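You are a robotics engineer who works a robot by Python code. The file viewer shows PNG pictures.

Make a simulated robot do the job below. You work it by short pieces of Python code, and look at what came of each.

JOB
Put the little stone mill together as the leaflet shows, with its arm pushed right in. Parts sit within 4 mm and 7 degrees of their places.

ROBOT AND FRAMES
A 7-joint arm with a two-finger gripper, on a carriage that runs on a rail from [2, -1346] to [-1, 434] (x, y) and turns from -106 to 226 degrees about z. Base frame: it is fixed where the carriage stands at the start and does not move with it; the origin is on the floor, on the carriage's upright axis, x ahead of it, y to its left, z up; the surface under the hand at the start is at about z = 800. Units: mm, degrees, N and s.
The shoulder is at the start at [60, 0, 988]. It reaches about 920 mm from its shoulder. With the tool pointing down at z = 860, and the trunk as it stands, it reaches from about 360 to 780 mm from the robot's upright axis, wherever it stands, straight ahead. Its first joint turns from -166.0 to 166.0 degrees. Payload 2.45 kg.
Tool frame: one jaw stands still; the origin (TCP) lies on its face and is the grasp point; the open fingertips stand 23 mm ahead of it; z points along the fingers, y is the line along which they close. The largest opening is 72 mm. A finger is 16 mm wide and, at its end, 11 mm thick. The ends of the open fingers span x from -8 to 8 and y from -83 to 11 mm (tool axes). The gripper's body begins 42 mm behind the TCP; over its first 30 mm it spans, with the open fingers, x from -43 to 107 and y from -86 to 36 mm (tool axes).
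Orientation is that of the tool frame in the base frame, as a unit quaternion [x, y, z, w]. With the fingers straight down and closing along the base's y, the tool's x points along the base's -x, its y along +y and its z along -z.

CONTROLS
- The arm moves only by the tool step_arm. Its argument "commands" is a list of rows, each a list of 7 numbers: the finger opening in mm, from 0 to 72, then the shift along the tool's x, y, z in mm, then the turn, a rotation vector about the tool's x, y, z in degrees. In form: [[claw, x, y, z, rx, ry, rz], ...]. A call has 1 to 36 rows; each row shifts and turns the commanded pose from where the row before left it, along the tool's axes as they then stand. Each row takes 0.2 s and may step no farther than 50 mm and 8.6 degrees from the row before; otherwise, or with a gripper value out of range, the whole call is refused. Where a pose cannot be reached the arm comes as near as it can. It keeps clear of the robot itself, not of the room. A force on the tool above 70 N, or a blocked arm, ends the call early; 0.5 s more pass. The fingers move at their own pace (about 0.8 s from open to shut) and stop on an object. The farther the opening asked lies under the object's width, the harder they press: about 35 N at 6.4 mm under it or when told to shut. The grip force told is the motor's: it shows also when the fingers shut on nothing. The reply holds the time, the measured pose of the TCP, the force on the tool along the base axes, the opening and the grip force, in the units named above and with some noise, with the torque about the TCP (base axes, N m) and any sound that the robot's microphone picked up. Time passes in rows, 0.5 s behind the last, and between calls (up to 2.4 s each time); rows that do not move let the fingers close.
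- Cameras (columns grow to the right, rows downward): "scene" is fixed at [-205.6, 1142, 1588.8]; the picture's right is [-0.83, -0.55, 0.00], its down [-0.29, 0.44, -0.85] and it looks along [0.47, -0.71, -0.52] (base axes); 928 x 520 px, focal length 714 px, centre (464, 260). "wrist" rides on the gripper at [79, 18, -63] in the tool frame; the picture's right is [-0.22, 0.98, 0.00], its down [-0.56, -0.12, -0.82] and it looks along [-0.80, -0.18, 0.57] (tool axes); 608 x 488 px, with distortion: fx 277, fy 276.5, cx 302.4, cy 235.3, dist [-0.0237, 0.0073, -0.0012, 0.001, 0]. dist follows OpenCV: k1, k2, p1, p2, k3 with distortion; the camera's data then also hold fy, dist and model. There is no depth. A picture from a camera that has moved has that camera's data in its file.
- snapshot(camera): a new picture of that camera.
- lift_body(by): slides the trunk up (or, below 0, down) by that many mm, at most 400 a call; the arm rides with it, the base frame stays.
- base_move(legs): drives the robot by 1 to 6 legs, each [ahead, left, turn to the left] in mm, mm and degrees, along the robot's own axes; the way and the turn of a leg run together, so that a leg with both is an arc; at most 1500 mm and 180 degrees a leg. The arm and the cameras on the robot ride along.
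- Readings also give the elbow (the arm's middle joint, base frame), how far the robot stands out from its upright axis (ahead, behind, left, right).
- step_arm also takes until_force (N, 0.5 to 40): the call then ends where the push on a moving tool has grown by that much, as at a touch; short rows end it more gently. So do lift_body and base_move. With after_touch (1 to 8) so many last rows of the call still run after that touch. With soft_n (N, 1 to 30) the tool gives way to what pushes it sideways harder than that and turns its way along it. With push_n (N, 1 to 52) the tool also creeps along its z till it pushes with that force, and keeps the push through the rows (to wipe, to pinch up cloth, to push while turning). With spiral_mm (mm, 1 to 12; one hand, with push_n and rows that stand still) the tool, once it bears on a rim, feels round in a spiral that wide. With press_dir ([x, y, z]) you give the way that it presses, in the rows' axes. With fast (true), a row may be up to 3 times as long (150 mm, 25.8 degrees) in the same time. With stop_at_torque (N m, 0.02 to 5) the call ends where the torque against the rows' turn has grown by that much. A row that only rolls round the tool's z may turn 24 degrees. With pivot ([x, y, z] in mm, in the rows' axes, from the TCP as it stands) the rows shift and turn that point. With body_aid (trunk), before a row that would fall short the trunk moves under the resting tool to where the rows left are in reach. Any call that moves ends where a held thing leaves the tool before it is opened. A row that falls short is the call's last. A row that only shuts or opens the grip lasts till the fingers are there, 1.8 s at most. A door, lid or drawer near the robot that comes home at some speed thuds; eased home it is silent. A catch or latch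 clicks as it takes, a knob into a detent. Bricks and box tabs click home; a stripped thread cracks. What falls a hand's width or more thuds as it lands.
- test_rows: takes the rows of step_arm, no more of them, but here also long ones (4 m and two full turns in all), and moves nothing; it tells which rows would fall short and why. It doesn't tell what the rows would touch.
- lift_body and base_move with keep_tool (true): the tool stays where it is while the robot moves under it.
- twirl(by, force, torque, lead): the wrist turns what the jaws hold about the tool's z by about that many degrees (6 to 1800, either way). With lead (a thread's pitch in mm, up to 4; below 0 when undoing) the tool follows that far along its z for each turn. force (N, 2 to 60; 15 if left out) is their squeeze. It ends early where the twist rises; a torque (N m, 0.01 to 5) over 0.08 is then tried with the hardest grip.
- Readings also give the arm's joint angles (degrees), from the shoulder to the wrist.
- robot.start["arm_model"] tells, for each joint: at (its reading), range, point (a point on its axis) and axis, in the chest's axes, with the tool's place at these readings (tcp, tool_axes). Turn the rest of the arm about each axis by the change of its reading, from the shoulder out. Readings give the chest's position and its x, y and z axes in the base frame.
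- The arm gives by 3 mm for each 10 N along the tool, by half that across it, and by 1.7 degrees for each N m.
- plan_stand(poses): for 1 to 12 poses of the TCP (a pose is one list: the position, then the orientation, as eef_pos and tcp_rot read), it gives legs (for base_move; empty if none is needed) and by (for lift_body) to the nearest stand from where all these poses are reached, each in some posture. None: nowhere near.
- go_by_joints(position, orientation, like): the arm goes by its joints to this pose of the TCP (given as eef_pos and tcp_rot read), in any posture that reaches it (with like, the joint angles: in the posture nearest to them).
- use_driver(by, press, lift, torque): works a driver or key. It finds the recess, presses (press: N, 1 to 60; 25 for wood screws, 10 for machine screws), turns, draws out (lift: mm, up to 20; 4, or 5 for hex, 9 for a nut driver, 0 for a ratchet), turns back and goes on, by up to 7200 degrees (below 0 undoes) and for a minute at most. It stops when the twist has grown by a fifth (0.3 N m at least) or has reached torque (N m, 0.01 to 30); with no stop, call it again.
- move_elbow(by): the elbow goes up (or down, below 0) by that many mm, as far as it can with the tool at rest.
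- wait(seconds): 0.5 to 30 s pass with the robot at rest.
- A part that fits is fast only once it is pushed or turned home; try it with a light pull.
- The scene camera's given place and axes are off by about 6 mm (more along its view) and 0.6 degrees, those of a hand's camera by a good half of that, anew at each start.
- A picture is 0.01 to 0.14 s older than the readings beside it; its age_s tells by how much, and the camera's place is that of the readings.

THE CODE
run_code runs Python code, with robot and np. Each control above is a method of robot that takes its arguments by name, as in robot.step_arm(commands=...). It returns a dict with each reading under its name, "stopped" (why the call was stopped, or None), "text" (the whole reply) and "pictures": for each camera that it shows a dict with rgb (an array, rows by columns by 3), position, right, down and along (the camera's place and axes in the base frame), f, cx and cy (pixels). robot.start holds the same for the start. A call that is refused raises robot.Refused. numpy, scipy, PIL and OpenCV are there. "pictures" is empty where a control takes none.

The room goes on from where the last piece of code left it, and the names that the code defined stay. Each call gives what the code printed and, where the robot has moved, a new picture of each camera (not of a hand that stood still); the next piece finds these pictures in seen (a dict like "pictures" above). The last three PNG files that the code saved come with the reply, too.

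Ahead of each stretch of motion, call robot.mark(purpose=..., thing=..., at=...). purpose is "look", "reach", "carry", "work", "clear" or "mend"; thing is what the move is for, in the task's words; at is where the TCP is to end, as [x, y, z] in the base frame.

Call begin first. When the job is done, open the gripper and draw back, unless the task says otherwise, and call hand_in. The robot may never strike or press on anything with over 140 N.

Request:
begin()

```text
The code runs in /workdir/runs/start0.
time: 0.0
eef_pos: [464.5, -70.1, 1103.5]
tcp_rot: [0.0, 1.0, 0.0, 0.0]
contact_force: [0.3, -0.2, 0.7]
moment: [-0.01, 0.0, -0.02]
opening: 72.0
finger_force: 0.1
joint angles: [18.1, 8.9, 9.6, 105.5, -23.5, 77.6, -29.9]
elbow: [156.6, -26.0, 1383.8]
trunk travel left (down, up): [-471.0, 119.0]
robot x, y, heading: [-5.6, 0.1, 0.1]
stands out: [526.0, 228.0, 644.0, 1557.0]
chest position: [-0.1, 0.1, 988.8]
chest axes: [[1.0, 0.0, 0.0], [0.0, 1.0, 0.0], [0.0, 0.0, 1.0]]
at 0 s; pictures: scene, wrist
```

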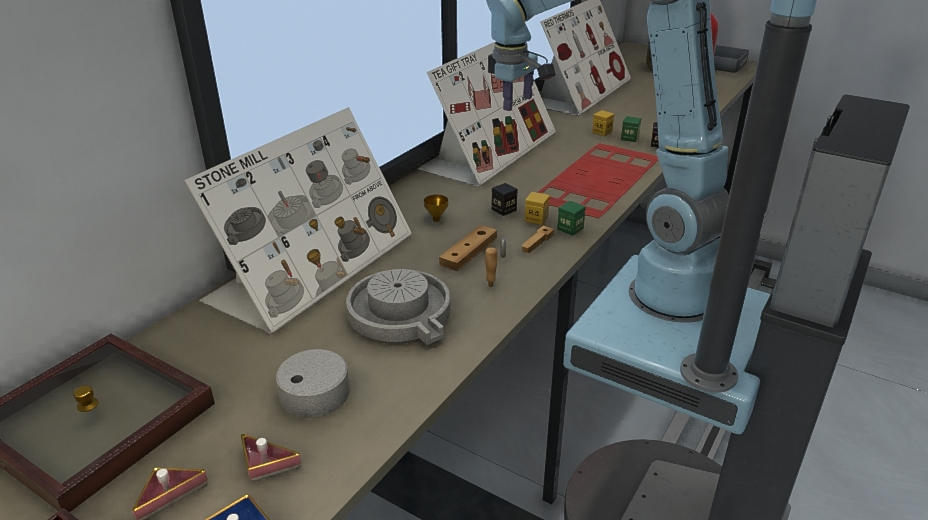

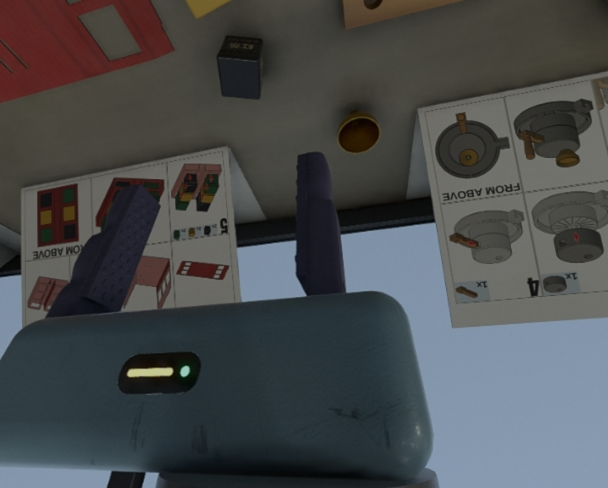

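```python
from PIL import Image
import cv2
print(robot.start.keys())
print({k:v for k,v in robot.start.items() if k not in('pictures','text')})
P=robot.start['pictures']
for k,v in P.items(): print(k,{a:b for a,b in v.items() if a!='rgb'})
def crop(img,box,s,name):
    x0,y0,x1,y1=box
    im=Image.fromarray(img[y0:y1,x0:x1]).resize((int((x1-x0)*s),int((y1-y0)*s)),Image.LANCZOS); im.save(name)
crop(P['scene']['rgb'],(180,100,420,340),5,'a.png')
crop(P['scene']['rgb'],(260,170,600,430),4,'b.png')
Image.fromarray(P['wrist']['rgb'][60:340,400:608][::-1,::-1]).resize((208*4,280*4),Image.LANCZOS).save('c.png')
```

```text
dict_keys(['stopped', 'text', 'time', 'eef_pos', 'tcp_rot', 'contact_force', 'moment', 'opening', 'finger_force', 'joint angles', 'elbow', 'trunk travel left (down, up)', 'robot x, y, heading', 'stands out', 'chest position', 'chest axes', 'pictures', 'arm_model'])
{'stopped': None, 'time': 0.0, 'eef_pos': [464.5, -70.1, 1103.5], 'tcp_rot': [0.0, 1.0, 0.0, 0.0], 'contact_force': [0.3, -0.2, 0.7], 'moment': [-0.01, 0.0, -0.02], 'opening': 72.0, 'finger_force': 0.1, 'joint angles': [18.1, 8.9, 9.6, 105.5, -23.5, 77.6, -29.9], 'elbow': [156.6, -26.0, 1383.8], 'trunk travel left (down, up)': [-471.0, 119.0], 'robot x, y, heading': [-5.6, 0.1, 0.1], 'stands out': [526.0, 228.0, 644.0, 1557.0], 'chest position': [-0.1, 0.1, 988.8], 'chest axes': [[1.0, 0.0, 0.0], [0.0, 1.0, 0.0], [0.0, 0.0, 1.0]], 'arm_model': {'at': [18.13, 8.87, 9.57, 105.54, -23.53, 77.6, -29.91], 'range': [[-164.0, 164.0], [-84.0, 118.0], [-147.0, 147.0], [2.0, 147.0], [-164.0, 164.0], [-164.0, 164.0], [-172.0, 172.0]], 'point': [[60.0, 0.0, -168.4], [60.0, 0.0, 0.0], [77.8, -5.8, 120.3], [156.9, -25.0, 395.2], [265.9, -41.5, 387.5], [464.9, -69.5, 296.8], [464.9, -69.5, 226.8]], 'axis': [[0.0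, 0.0, -1.0], [0.3112, 0.9503, 0.0], [0.1465, -0.048, 0.988], [0.1508, 0.9882, 0.0256], [0.9027, -0.1271, -0.4111], [0.4319, 0.7504, -0.5003], [0.0, -0.0002, -1.0]], 'slides': [False, False, False, False, False, False, False], 'tcp': [464.9, -69.5, 115.2], 'tool_axes': [[-1.0, 0.0001, 0.0], [0.0001, 1.0, -0.0002], [0.0, -0.0002, -1.0]]}}
scene {'position': array([-205.6, 1142. , 1588.8]), 'right': array([-0.8343, -0.5514,  0.    ]), 'down': array([-0.2891,  0.4374, -0.8516]), 'along': array([ 0.4695, -0.7104, -0.5243]), 'f': 714.3, 'cx': 464.0, 'cy': 260.0, 'age_s': 0.121}
wrist {'position': array([ 386. ,  -52.9, 1167.5]), 'right': array([0.2176, 0.976 , 0.0012]), 'down': array([ 0.5592, -0.1257,  0.8195]), 'along': array([ 0.7999, -0.1777, -0.5731]), 'f': 277.0, 'cx': 302.4, 'cy': 235.3, 'fy': 276.5, 'dist': array([-0.0237,  0.0073, -0.0012,  0.001 ,  0.    ]), 'model': 'radial', 'age_s': 0.029}
at 0 s; pictures: a.png, b.png, c.png
```

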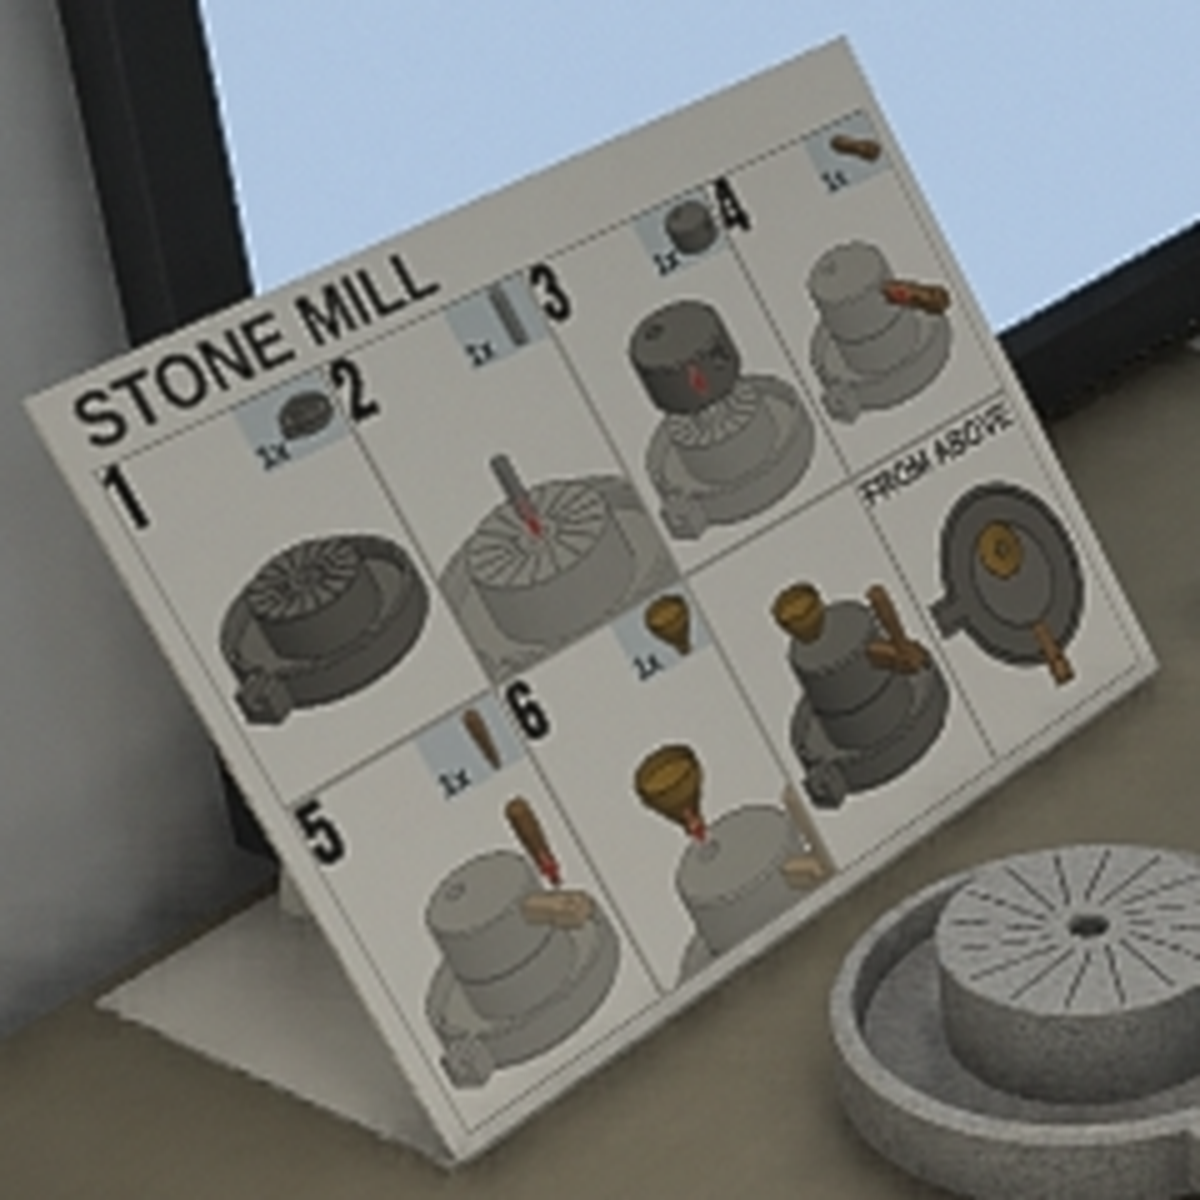

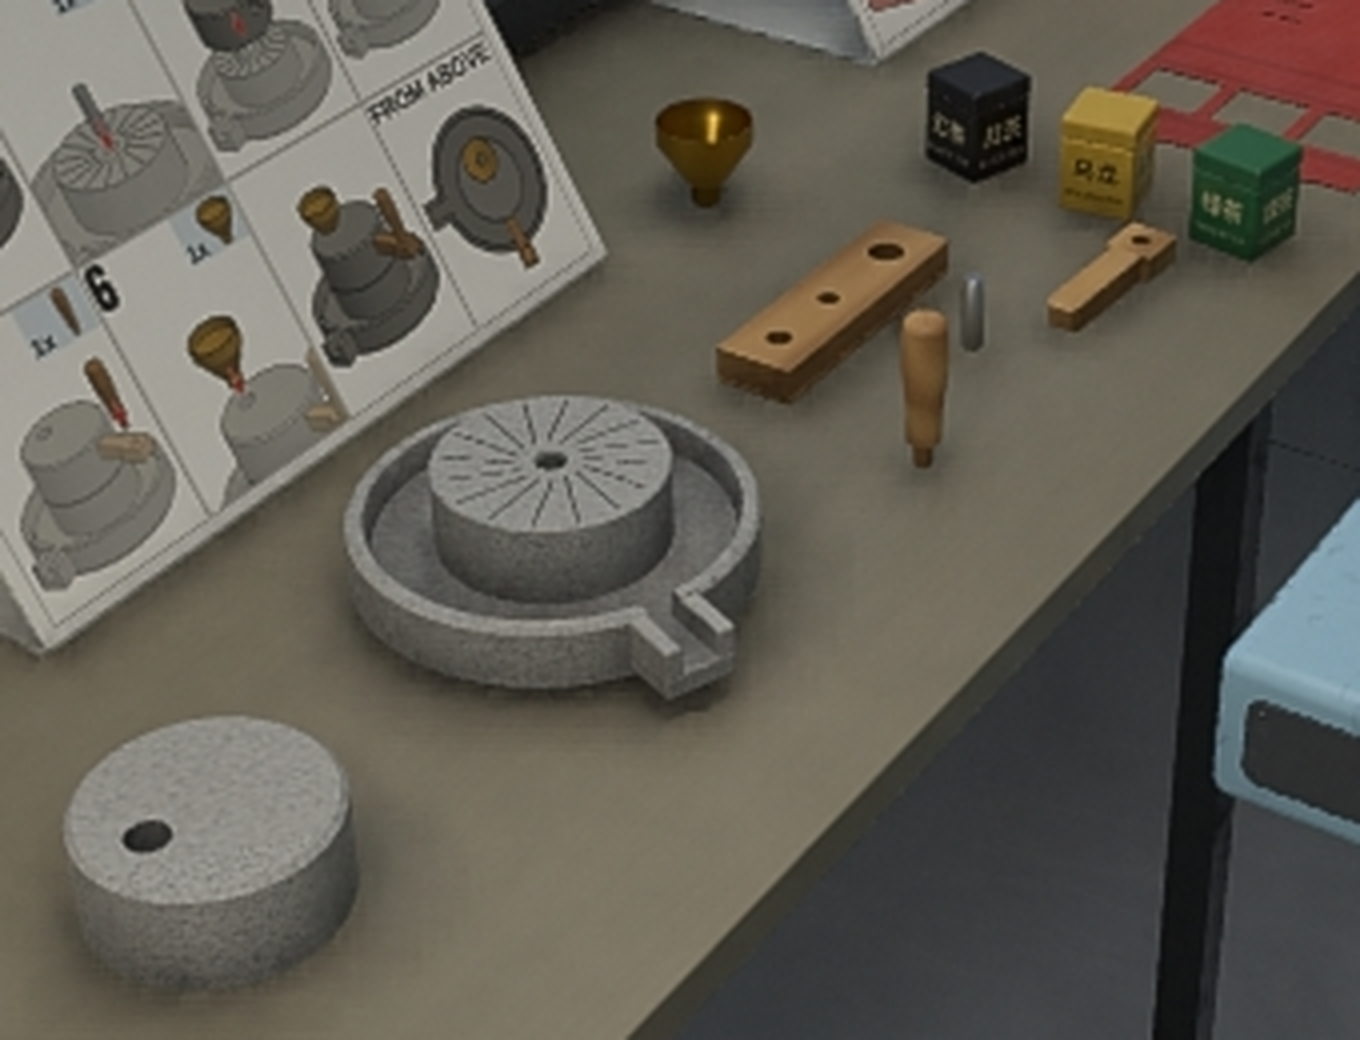

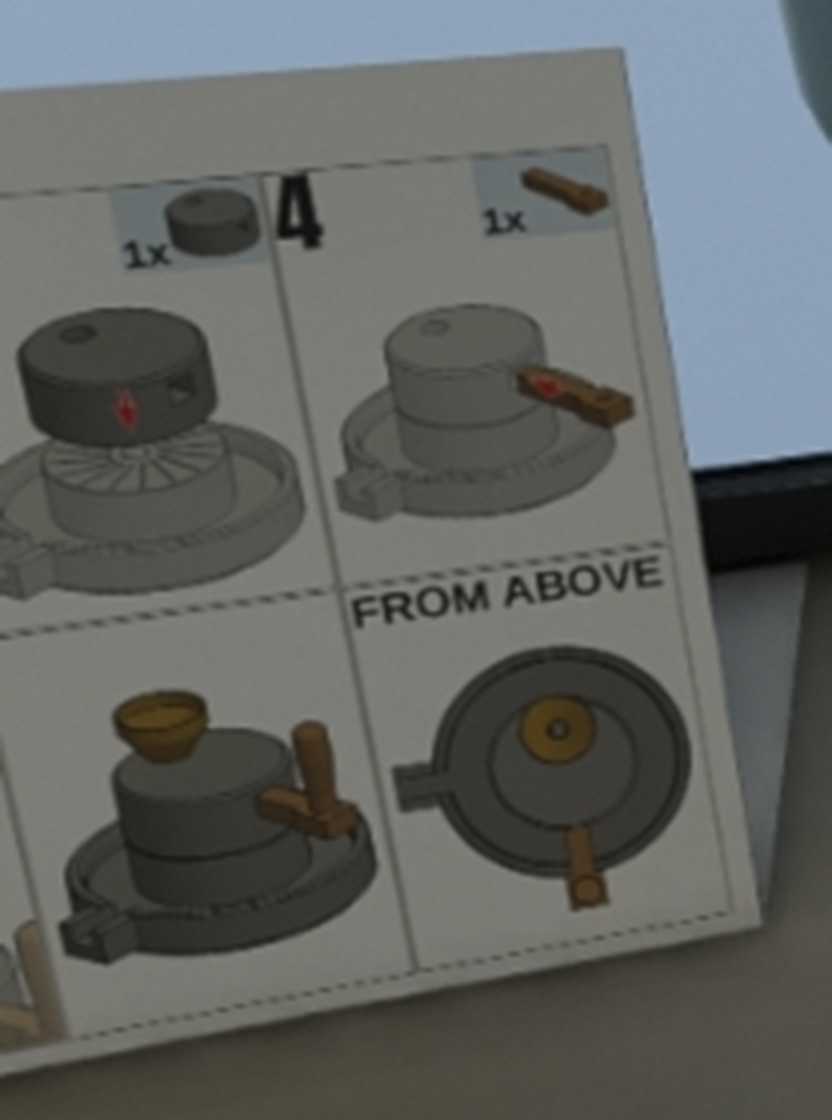

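```python
from scipy.spatial.transform import Rotation as Rot
def ray(c,u,v):
    if 'dist' in c:
        K=np.array([[c['f'],0,c['cx']],[0,c.get('fy',c['f']),c['cy']],[0,0,1]])
        x,y=cv2.undistortPoints(np.array([[[u,v]]],float),K,np.array(c['dist']))[0,0]
    else:
        x,y=(u-c['cx'])/c['f'],(v-c['cy'])/c['f']
    d=np.array(c['along'])+x*np.array(c['right'])+y*np.array(c['down'])
    return np.array(c['position'],float),d/np.linalg.norm(d)
def onz(c,u,v,z):
    o,d=ray(c,u,v); return o+d*(z-o[2])/d[2]
def proj(c,p):
    p=np.atleast_2d(np.array(p,float))-np.array(c['position'])
    x=p@np.array(c['right']);y=p@np.array(c['down']);z=p@np.array(c['along'])
    x=x/z;y=y/z
    if 'dist' in c:
        k1,k2,p1,p2,k3=c['dist']; r2=x*x+y*y; f=1+k1*r2+k2*r2*r2+k3*r2**3
        x,y=x*f+2*p1*x*y+p2*(r2+2*x*x), y*f+p1*(r2+2*y*y)+2*p2*x*y
    return np.stack([c['cx']+c['f']*x,c['cy']+c.get('fy',c['f'])*y],1)
def tri(obs):
    A=np.zeros((3,3));b=np.zeros(3)
    for c,u,v in obs:
        o,d=ray(c,u,v);M=np.eye(3)-np.outer(d,d);A+=M;b+=M@o
    p=np.linalg.solve(A,b)
    return p,[np.round(proj(c,p)[0]-[u,v],1) for c,u,v in obs]
np.set_printoptions(precision=1,suppress=True)
S=P['scene'];W0=P['wrist']
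# average several scene pictures to lower the grain
def avg(cam,n=6):
    ims=[];
    for i in range(n):
        r=robot.snapshot(camera=cam); c=r['pictures'][cam]; ims.append(c['rgb'].astype(float))
    c=dict(c); c['rgb']=np.clip(np.mean(ims,0),0,255).astype(np.uint8); return c
def B(x,y): return 260+x/4-0.5+0.125,170+y/4-0.5+0.125
for n,(x,y) in dict(pin=(972,346),handle=(922,462),funnel=(705,202),arm_tip=(1068,330),arm_head=(1175,262),rack1=(787,405),rack2=(718,378),rack3=(948,268),runner_bot=(215,988),base_bot=(550,688),tea=(975,180)).items():
    print(n,onz(S,*B(x,y),800))
print(tri([(S,*B(704,120)),(W0,359,133)]))
print(tri([(S,*B(884,251)),(W0,373,0)]))
for z in (830,840,850,860):
    print(z,[onz(S,*B(*p),z) for p in [(66,822),(350,795),(148,835),(430,465),(672,460),(550,460)]])
crop(S['rgb'],(260,250,470,430),6,'a.png')
crop(S['rgb'],(410,180,590,300),8,'b.png')
```

```text
pin [440.9  14.9 800. ]
handle [404.7 124.2 800. ]
funnel [652.2 -37.8 800. ]
arm_tip [406.5 -27.7 800. ]
arm_head [ 392.7 -125.2  800. ]
rack1 [490.3 117.4 800. ]
rack2 [535.  115.5 800. ]
rack3 [494.9 -49.5 800. ]
runner_bot [440.1 589.3 800. ]
base_bot [447.4 369.5 800. ]
tea [ 535.7 -147.3  800. ]
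(array([629.6, -25. , 855. ]), [array([4.7, 3.9]), array([ 3.2, 10. ])])
(array([495.3,  -0.9, 829.3]), [array([4.5, 1.8]), array([ 4.3, 11.3])])
830 [array([531.2, 574.4, 830. ]), array([447.1, 499. , 830. ]), array([498.1, 561.9, 830. ]), array([576.5, 294.9, 830. ]), array([482.4, 227.5, 830. ]), array([531.3, 259.8, 830. ])]
840 [array([521.5, 581.9, 840. ]), array([438.5, 507.4, 840. ]), array([488.8, 569.6, 840. ]), array([566.2, 306. , 840. ]), array([473.4, 239.6, 840. ]), array([521.5, 271.4, 840. ])]
850 [array([511.7, 589.3, 850. ]), array([429.9, 515.9, 850. ]), array([479.5, 577.2, 850. ]), array([555.9, 317.2, 850. ]), array([464.3, 251.6, 850. ]), array([511.8, 283.1, 850. ])]
860 [array([502. , 596.8, 860. ]), array([421.3, 524.4, 860. ]), array([470.3, 584.8, 860. ]), array([545.6, 328.4, 860. ]), array([455.2, 263.7, 860. ]), array([502.1, 294.7, 860. ])]
at 0 s; pictures: a.png, b.png
```

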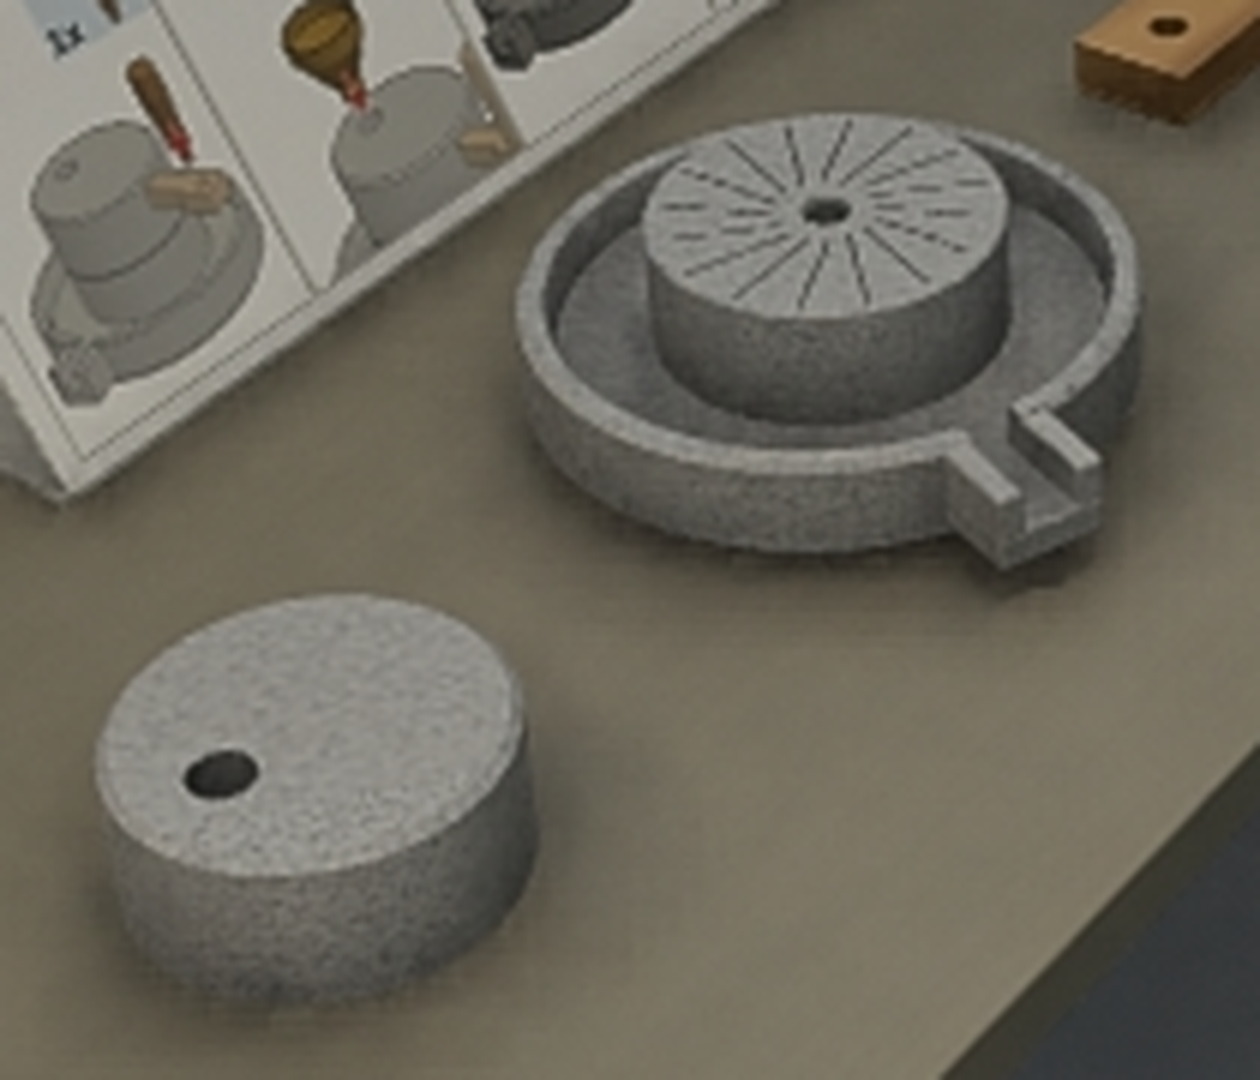

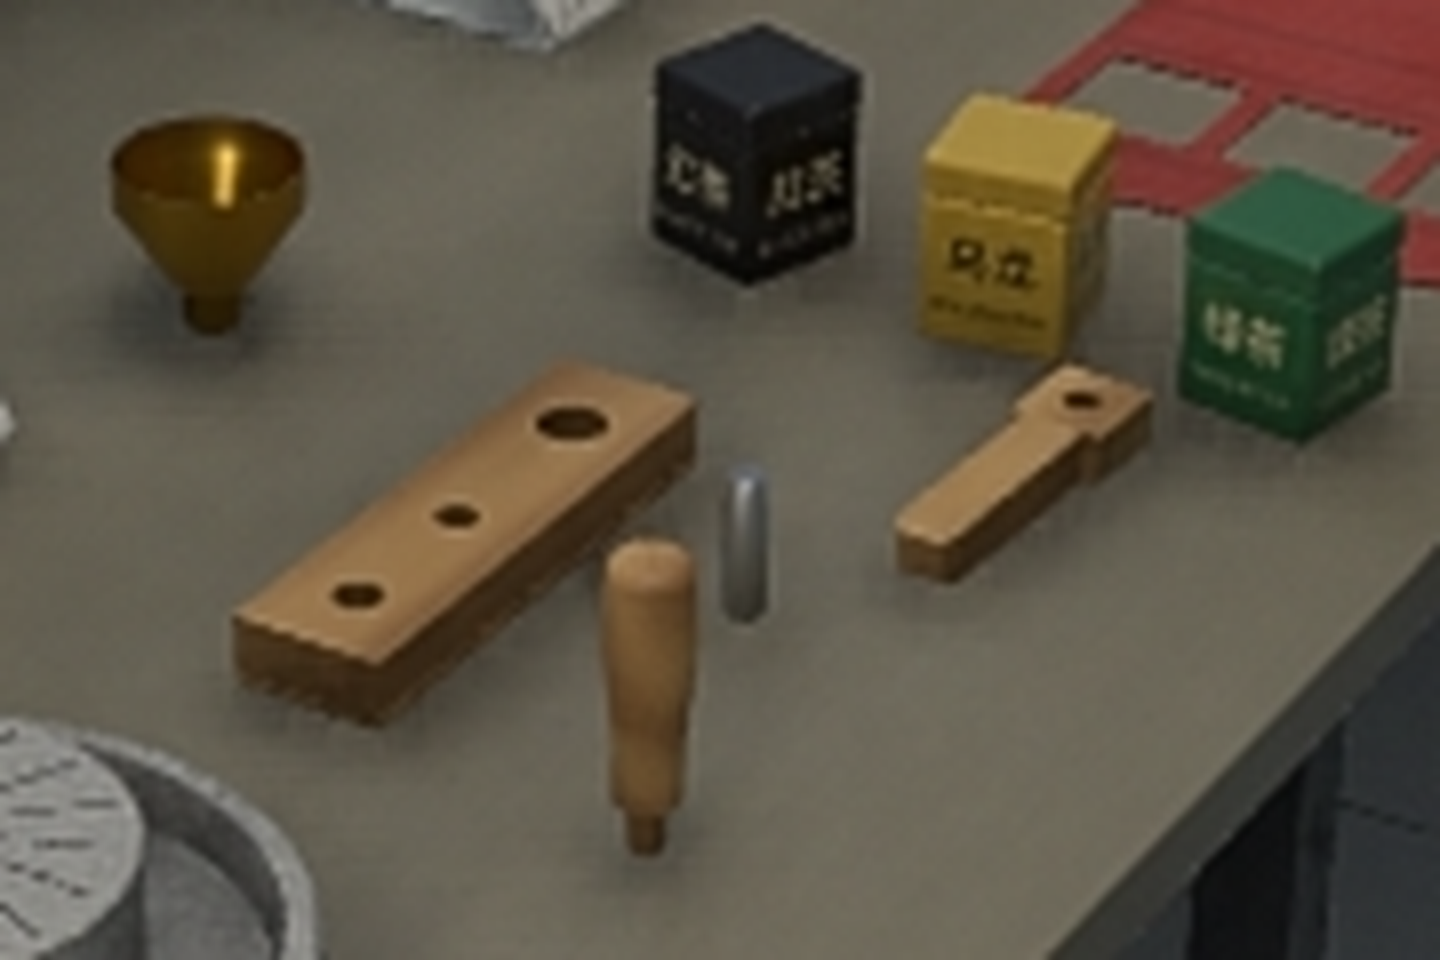

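```python
S0=avg('scene',10); W0=avg('wrist',8)
from PIL import ImageDraw
def show(c,box,s,name,pts=None,lines=None,gain=1.0,grid=None,gamma=1.0):
    x0,y0,x1,y1=box
    a=c['rgb'][y0:y1,x0:x1].astype(float)/255
    a=np.clip((a*gain),0,1)**gamma
    im=Image.fromarray((a*255).astype(np.uint8)).resize((int((x1-x0)*s),int((y1-y0)*s)),Image.BICUBIC)
    d=ImageDraw.Draw(im)
    f=lambda q:((q[0]-x0+0.5)*s,(q[1]-y0+0.5)*s)
    if grid:
        for u in range((x0//grid+1)*grid,x1,grid):
            X=f((u,0))[0]; d.line([(X,0),(X,8)],fill=(255,255,0)); d.text((X+2,8),str(u),fill=(255,255,0))
            for v in range((y0//grid+1)*grid,y1,grid):
                Y=f((0,v))[1]; d.line([(X-2,Y),(X+2,Y)],fill=(255,255,0)); d.line([(X,Y-2),(X,Y+2)],fill=(255,255,0))
        for v in range((y0//grid+1)*grid,y1,grid):
            Y=f((0,v))[1]; d.line([(0,Y),(8,Y)],fill=(255,255,0)); d.text((10,Y-5),str(v),fill=(255,255,0))
    if pts is not None:
        for q in proj(c,pts):
            X,Y=f(q); d.ellipse([X-3,Y-3,X+3,Y+3],outline=(255,0,0))
    if lines is not None:
        for L in lines:
            d.line([f(q) for q in proj(c,L)],fill=(0,255,0))
    im.save(name)
def T2B(r,p): return np.array(r['eef_pos'])+Rot.from_quat(r['tcp_rot']).apply(p)
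def finger_lines(r,op=None):
    op=r['opening'] if op is None else op
    L=[]
    for y0,y1 in((0,11),(-op,-op-11)):
        L.append(T2B(r,[[-8,y0,23],[8,y0,23],[8,y1,23],[-8,y1,23],[-8,y0,23]]))
        L.append(T2B(r,[[-8,y0,23],[-8,y0,-42],[8,y0,-42],[8,y0,23]]))
    return L
r0=robot.start
show(S0,(475,30,565,125),12,'a.png',lines=finger_lines(r0),grid=10)
show(W0,(240,130,400,310),6,'b.png',lines=finger_lines(r0),grid=10,gain=2.5)
show(W0,(20,160,200,330),6,'c.png',lines=finger_lines(r0),grid=10,gain=2.5)
```

```text
at 0 s; pictures: a.png, b.png, c.png
```

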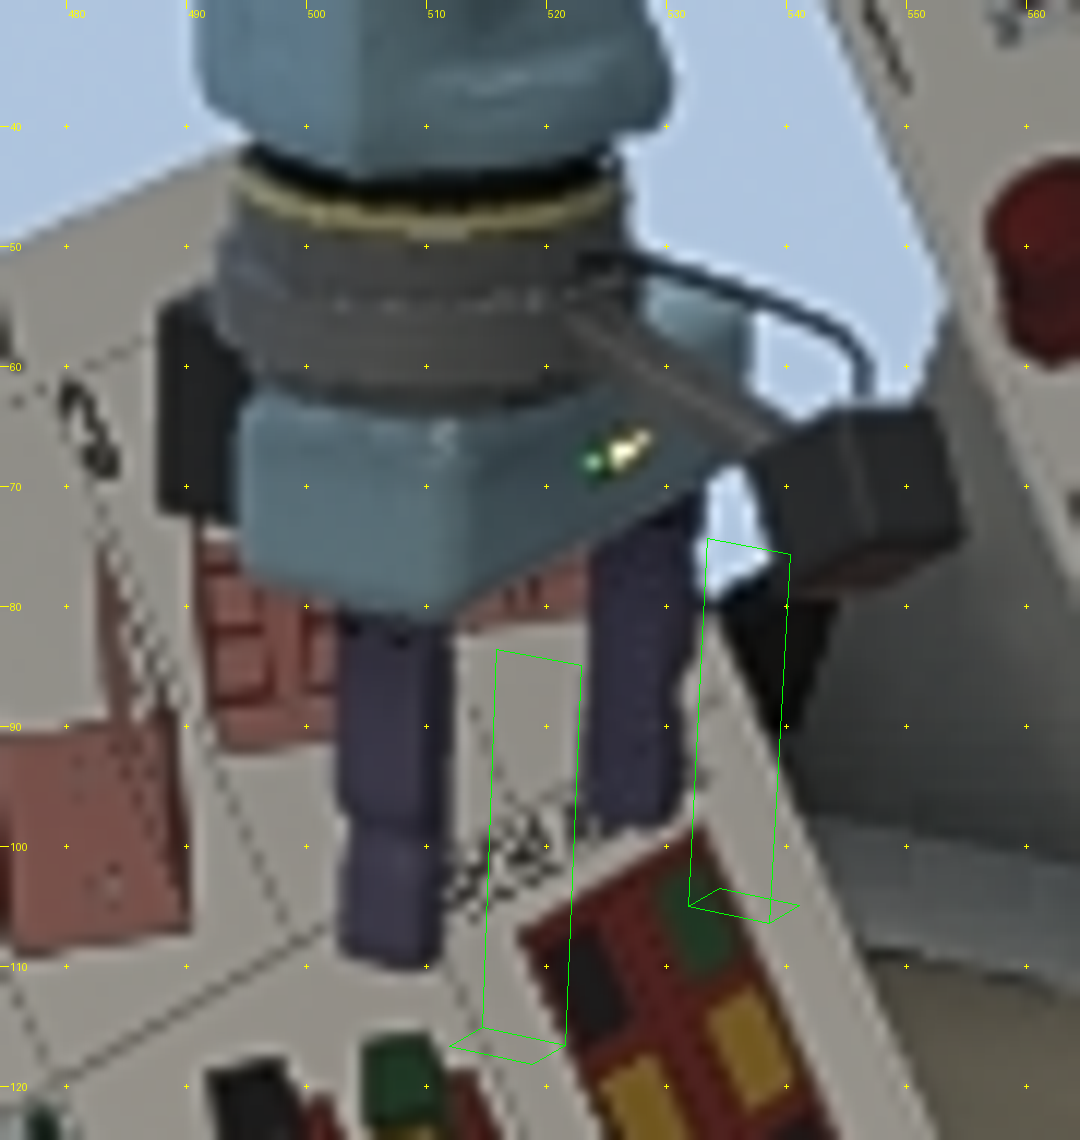

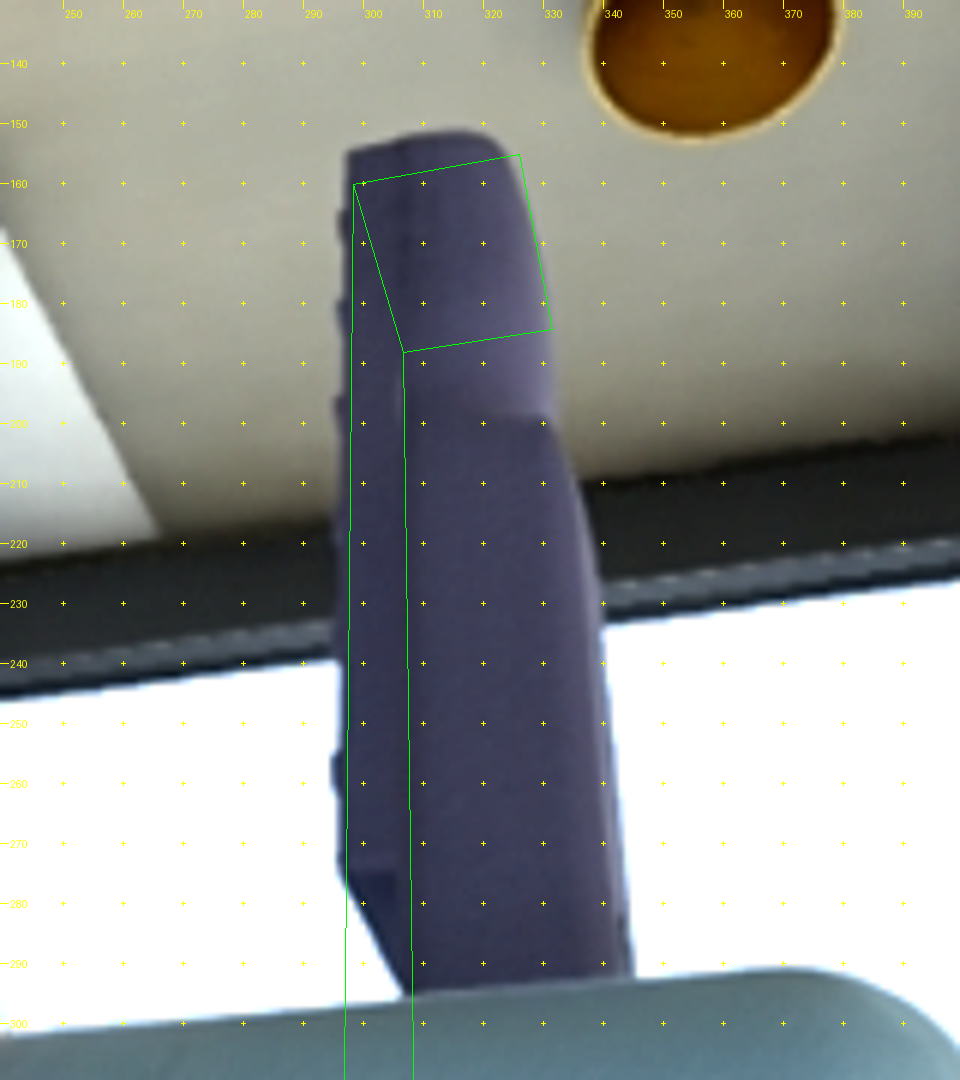

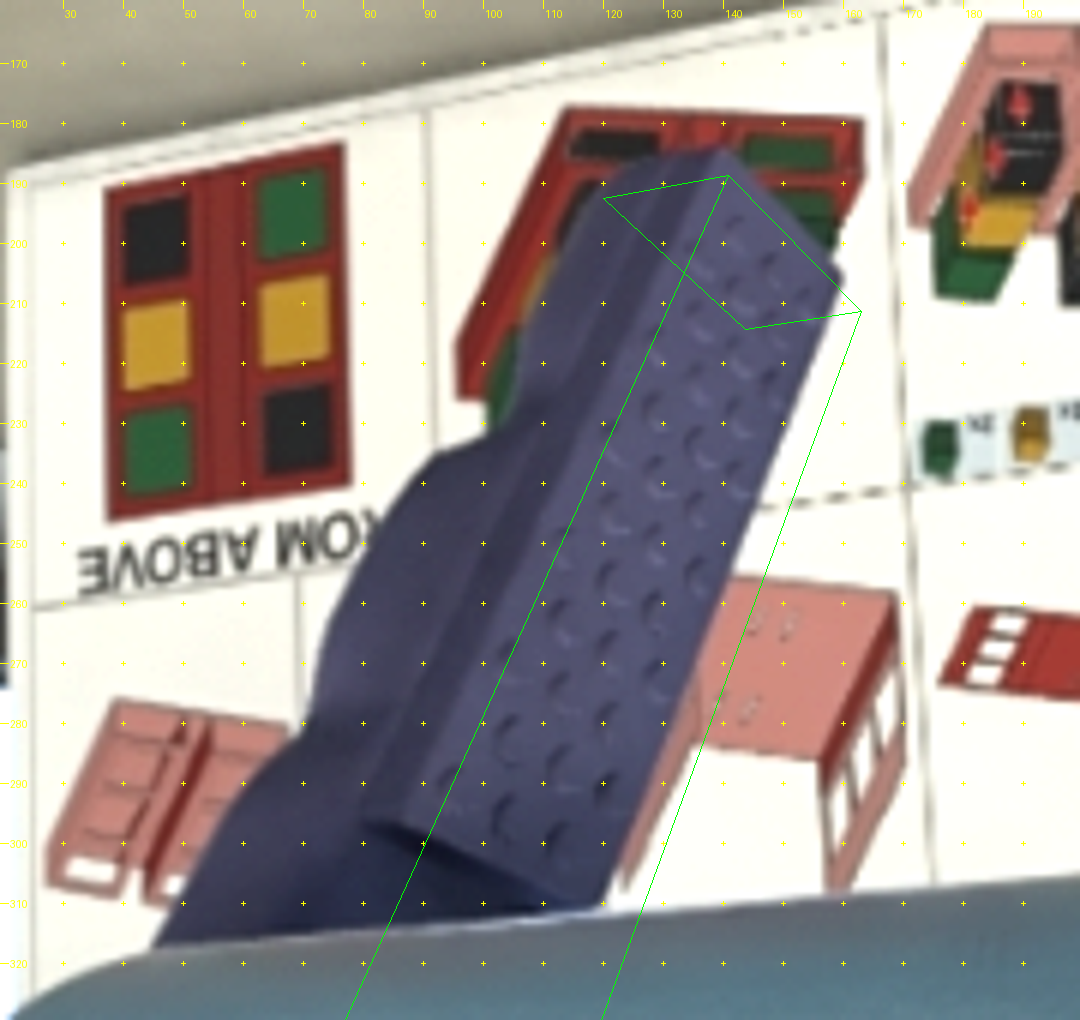

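```python
from scipy.optimize import least_squares
def camR(c): 
    M=np.stack([c['right'],c['down'],c['along']],1); u,_,vt=np.linalg.svd(M); return u@vt
def adj(c,p):
    # p: shift (cam axes, mm), rotvec (cam axes, deg)
    R=camR(c); d=dict(c); d['position']=np.array(c['position'])+R@np.array(p[:3]); R2=R@Rot.from_rotvec(np.radians(p[3:6])).as_matrix()
    d['right'],d['down'],d['along']=R2.T; return d
pt=T2B(r0,[[0,5,23],[0,-77,23]]); ob=proj(S0,pt)+np.array([[-9.8,-7.7],[-9.0,-7.3]])
sol=least_squares(lambda p:np.r_[(proj(adj(S0,p),pt)-ob).ravel()/0.5,p[:3]/6,p[3:]/0.5],np.zeros(6)); pS=sol.x; print(np.round(pS,2).tolist())
SC=adj(S0,pS)
for n,(x,y) in dict(pin=(972,344),handle=(922,461),funnel=(705,199),arm_tip=(1068,330),arm_head=(1175,262),rack1=(787,405),rack2=(718,378),rack3=(948,268),runner_bot=(215,988),base_bot=(550,688),tea=(975,180)).items():
    print(n,onz(SC,*B(x,y),800))
print(tri([(SC,*B(704,120)),(W0,358,132)]))
print(tri([(SC,*B(884,251)),(W0,373,0)]))
show(SC,(265,335,365,425),12,'a.png',grid=10,gain=1.3)
show(SC,(335,255,465,355),10,'b.png',grid=10,gain=1.3)
show(SC,(415,180,590,300),8,'c.png',grid=10,gain=1.3)
```

```text
[4.31, 2.95, 0.74, -0.46, 0.58, 0.03]
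pin [410.8  27.3 800. ]
handle [376.1 135.2 800. ]
funnel [617.1 -24.6 800. ]
arm_tip [375.6 -12.7 800. ]
arm_head [ 361. -108.  800.]
rack1 [459.3 129.5 800. ]
rack2 [502.9 127.8 800. ]
rack3 [461.7 -33.7 800. ]
runner_bot [415.9 592.6 800. ]
base_bot [420.3 376.5 800. ]
tea [ 500.2 -129.   800. ]
(array([618.5, -28.7, 847.3]), [array([0.5, 0.4]), array([0.3, 1. ])])
(array([486.8,  -4. , 817.8]), [array([-0.8, -0.3]), array([-0.8, -2.1])])
at 0 s; pictures: a.png, b.png, c.png
```

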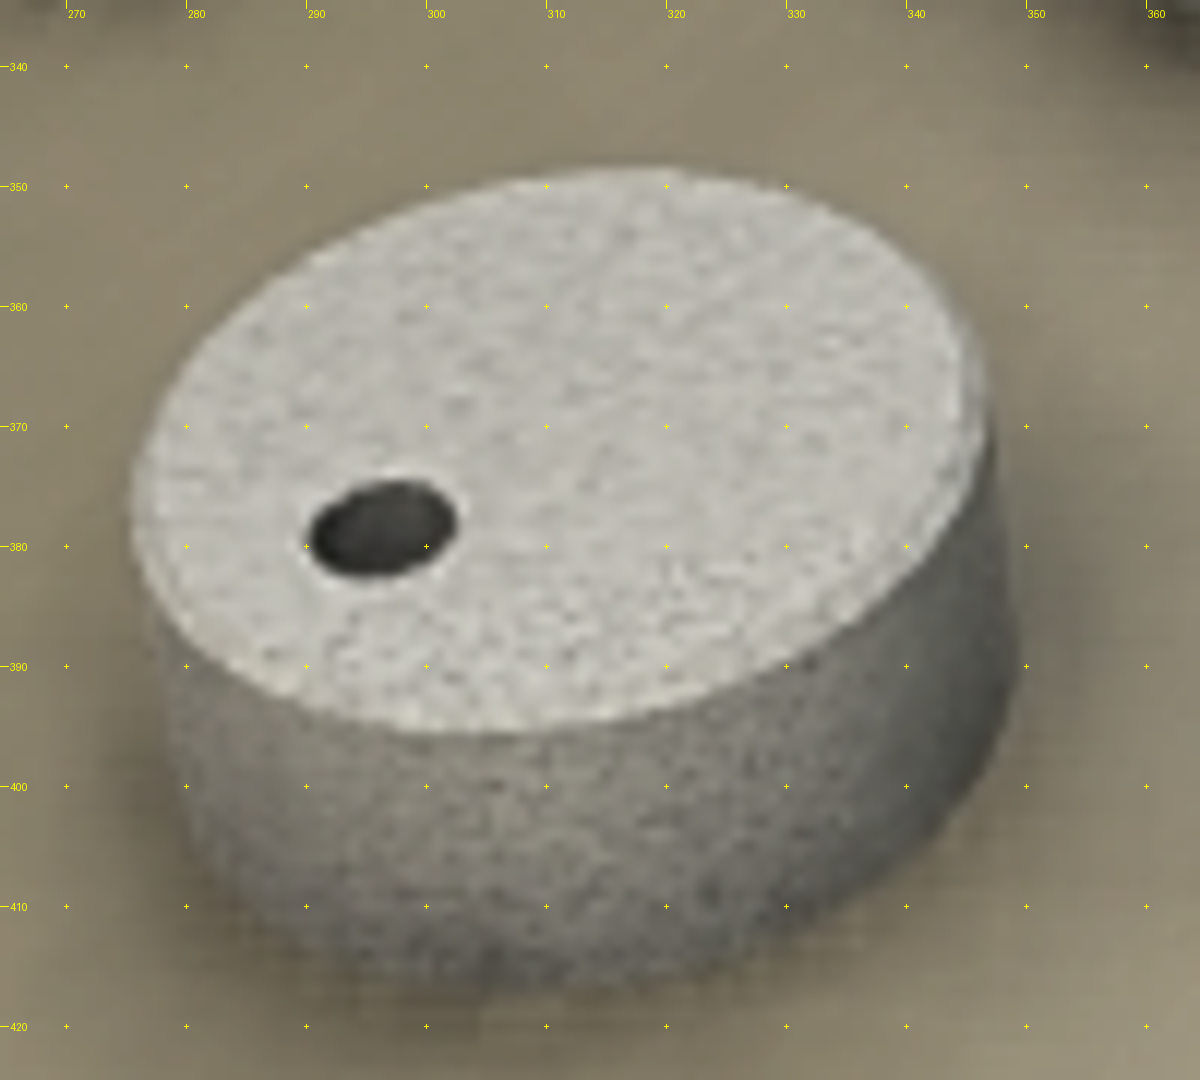

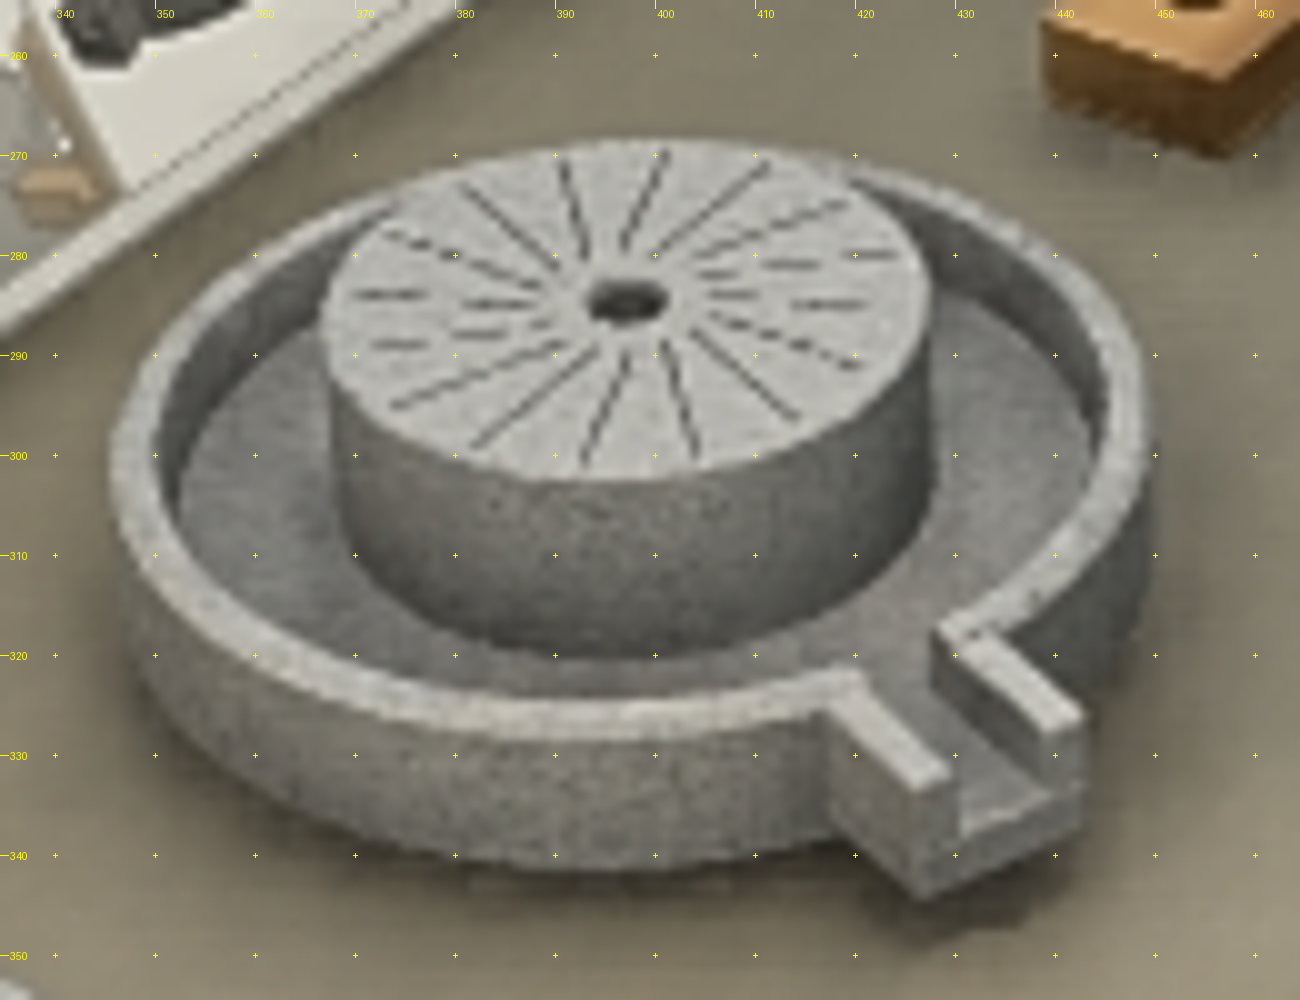

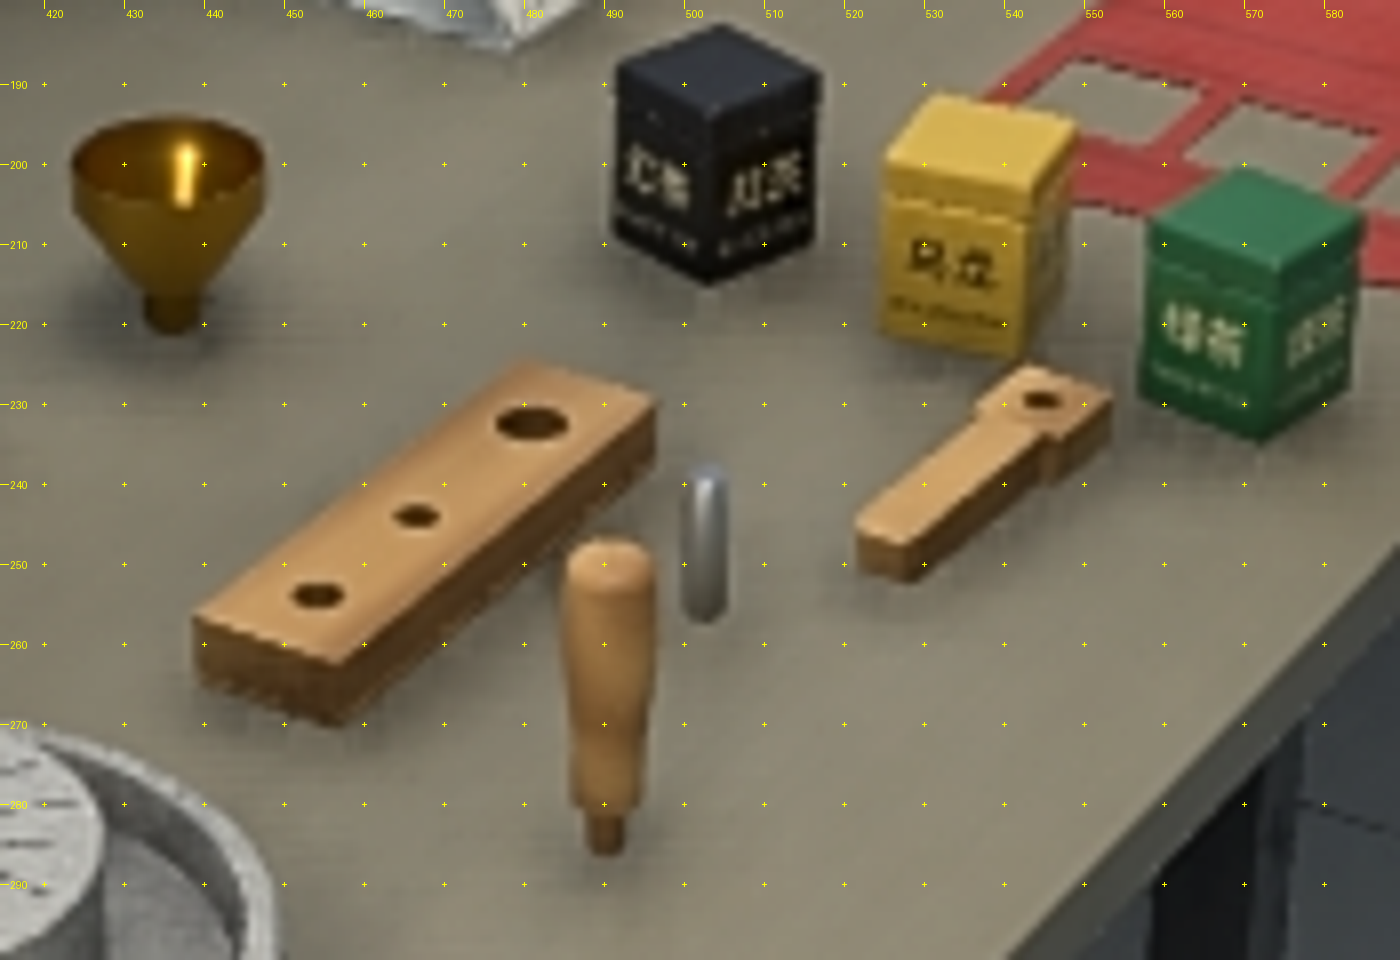

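```python
def fitc(P2):
    P2=np.array(P2)[:,:2];A=np.c_[2*P2,np.ones(len(P2))];s=np.linalg.lstsq(A,(P2**2).sum(1),rcond=None)[0]
    r=np.sqrt(s[2]+s[0]**2+s[1]**2);return np.array([s[0],s[1],r,np.std(np.linalg.norm(P2-s[:2],axis=1))])
def circ(x,y,z,r,n=72,a0=0,a1=360):
    t=np.radians(np.linspace(a0,a1,n));return np.c_[x+r*np.cos(t),y+r*np.sin(t),np.full(n,z)]
def U(box,s,pts): return [(box[0]+x/s-0.5,box[1]+y/s-0.5) for x,y in pts]
run_top=U((265,335),12,[(130,510),(200,345),(430,205),(630,168),(850,215),(985,400),(920,565),(720,690),(480,735),(260,695),(160,600)])
run_bot=U((265,335),12,[(200,850),(330,960),(520,993),(720,955),(900,845),(1015,680)])
run_hole=U((265,335),12,[(307,540),(340,495),(400,479),(457,520),(425,562),(365,578)])
for z in (845,850,855): print(z,'top',fitc([onz(SC,*p,z) for p in run_top]),'hole',fitc([onz(SC,*p,z) for p in run_hole]))
print('bot',fitc([onz(SC,*p,801) for p in run_bot]))
bed_top=U((335,255),10,[(322,320),(400,190),(660,138),(860,185),(932,290),(830,420),(600,482),(400,430)])
bed_hole=U((335,255),10,[(586,303),(628,279),(669,300),(626,325)])
base_bot=U((335,255),10,[(150,690),(330,820),(590,870),(800,845)])
rim=U((335,255),10,[(110,470),(200,305),(1000,205),(1148,420),(1080,560),(580,740),(250,665)])
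for z in (845,850,855,860): print(z,'bed',fitc([onz(SC,*p,z) for p in bed_top]),'hole',fitc([onz(SC,*p,z) for p in bed_hole]))
for z in (825,830,835): print(z,'rim',fitc([onz(SC,*p,z) for p in rim]))
print('bot',fitc([onz(SC,*p,800) for p in base_bot]))
for p in U((335,255),10,[(925,787),(1086,715),(828,700),(985,635)]): print(onz(SC,*p,832))
for p in U((415,180),8,[(855,520),(905,540),(1113,397),(1030,364),(1042,400),(975,408),(1055,443)]): print(onz(SC,*p,814))
def hgt(c,xy,uv):
    zs=np.arange(790,950,0.25);q=proj(c,np.c_[np.full(len(zs),xy[0]),np.full(len(zs),xy[1]),zs]);i=np.argmin(((q-uv)**2).sum(1));return zs[i],q[i]-uv
for n,b,t in(('pin',(703,612),(708,472)),('handle',(605,846),(608,555)),('funnel',(172,321),(168,162))):
    b,t=U((415,180),8,[b,t]);p=onz(SC,*b,800);print(n,p,hgt(SC,p,t))
```

```text
845 top [451.1 552.5  55.1   0.5] hole [458.7 577.5   9.4   0.1]
850 top [446.7 556.5  54.7   0.5] hole [454.2 581.3   9.3   0.1]
855 top [442.2 560.4  54.4   0.5] hole [449.7 585.1   9.3   0.1]
bot [452.4 552.5  55.2   0.8]
845 bed [487.4 286.5  56.6   1.1] hole [486.4 286.7   7.6   0. ]
850 bed [482.7 292.2  56.3   1.1] hole [481.7 292.5   7.6   0. ]
855 bed [477.9 298.   55.9   1.1] hole [477.  298.3   7.5   0. ]
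860 bed [473.2 303.8  55.5   1.1] hole [472.3 304.    7.5   0. ]
825 rim [479.9 294.5  95.8   1.6]
830 rim [475.4 300.   95.2   1.6]
835 rim [470.9 305.6  94.5   1.6]
bot [477.5 297.8  96.4   0.3]
[366.1 361.4 832. ]
[354.5 329.7 832. ]
[394.3 350.7 832. ]
[382.4 320.4 832. ]
[389.3 -13.2 814. ]
[373.3 -11.4 814. ]
[ 362.3 -109.6  814. ]
[ 389.8 -113.5  814. ]
[377.7 -97.4 814. ]
[390.9 -83.4 814. ]
[363.9 -78.4 814. ]
pin [410.5  28.9 800. ] (np.float64(842.5), array([ 0.1, -0. ]))
handle [375.4 136.3 800. ] (np.float64(883.25), array([0.7, 0.1]))
funnel [616.2 -23.8 800. ] (np.float64(850.75), array([ 0.1, -0. ]))
at 0 s; pictures: none, as the robot has not moved
```

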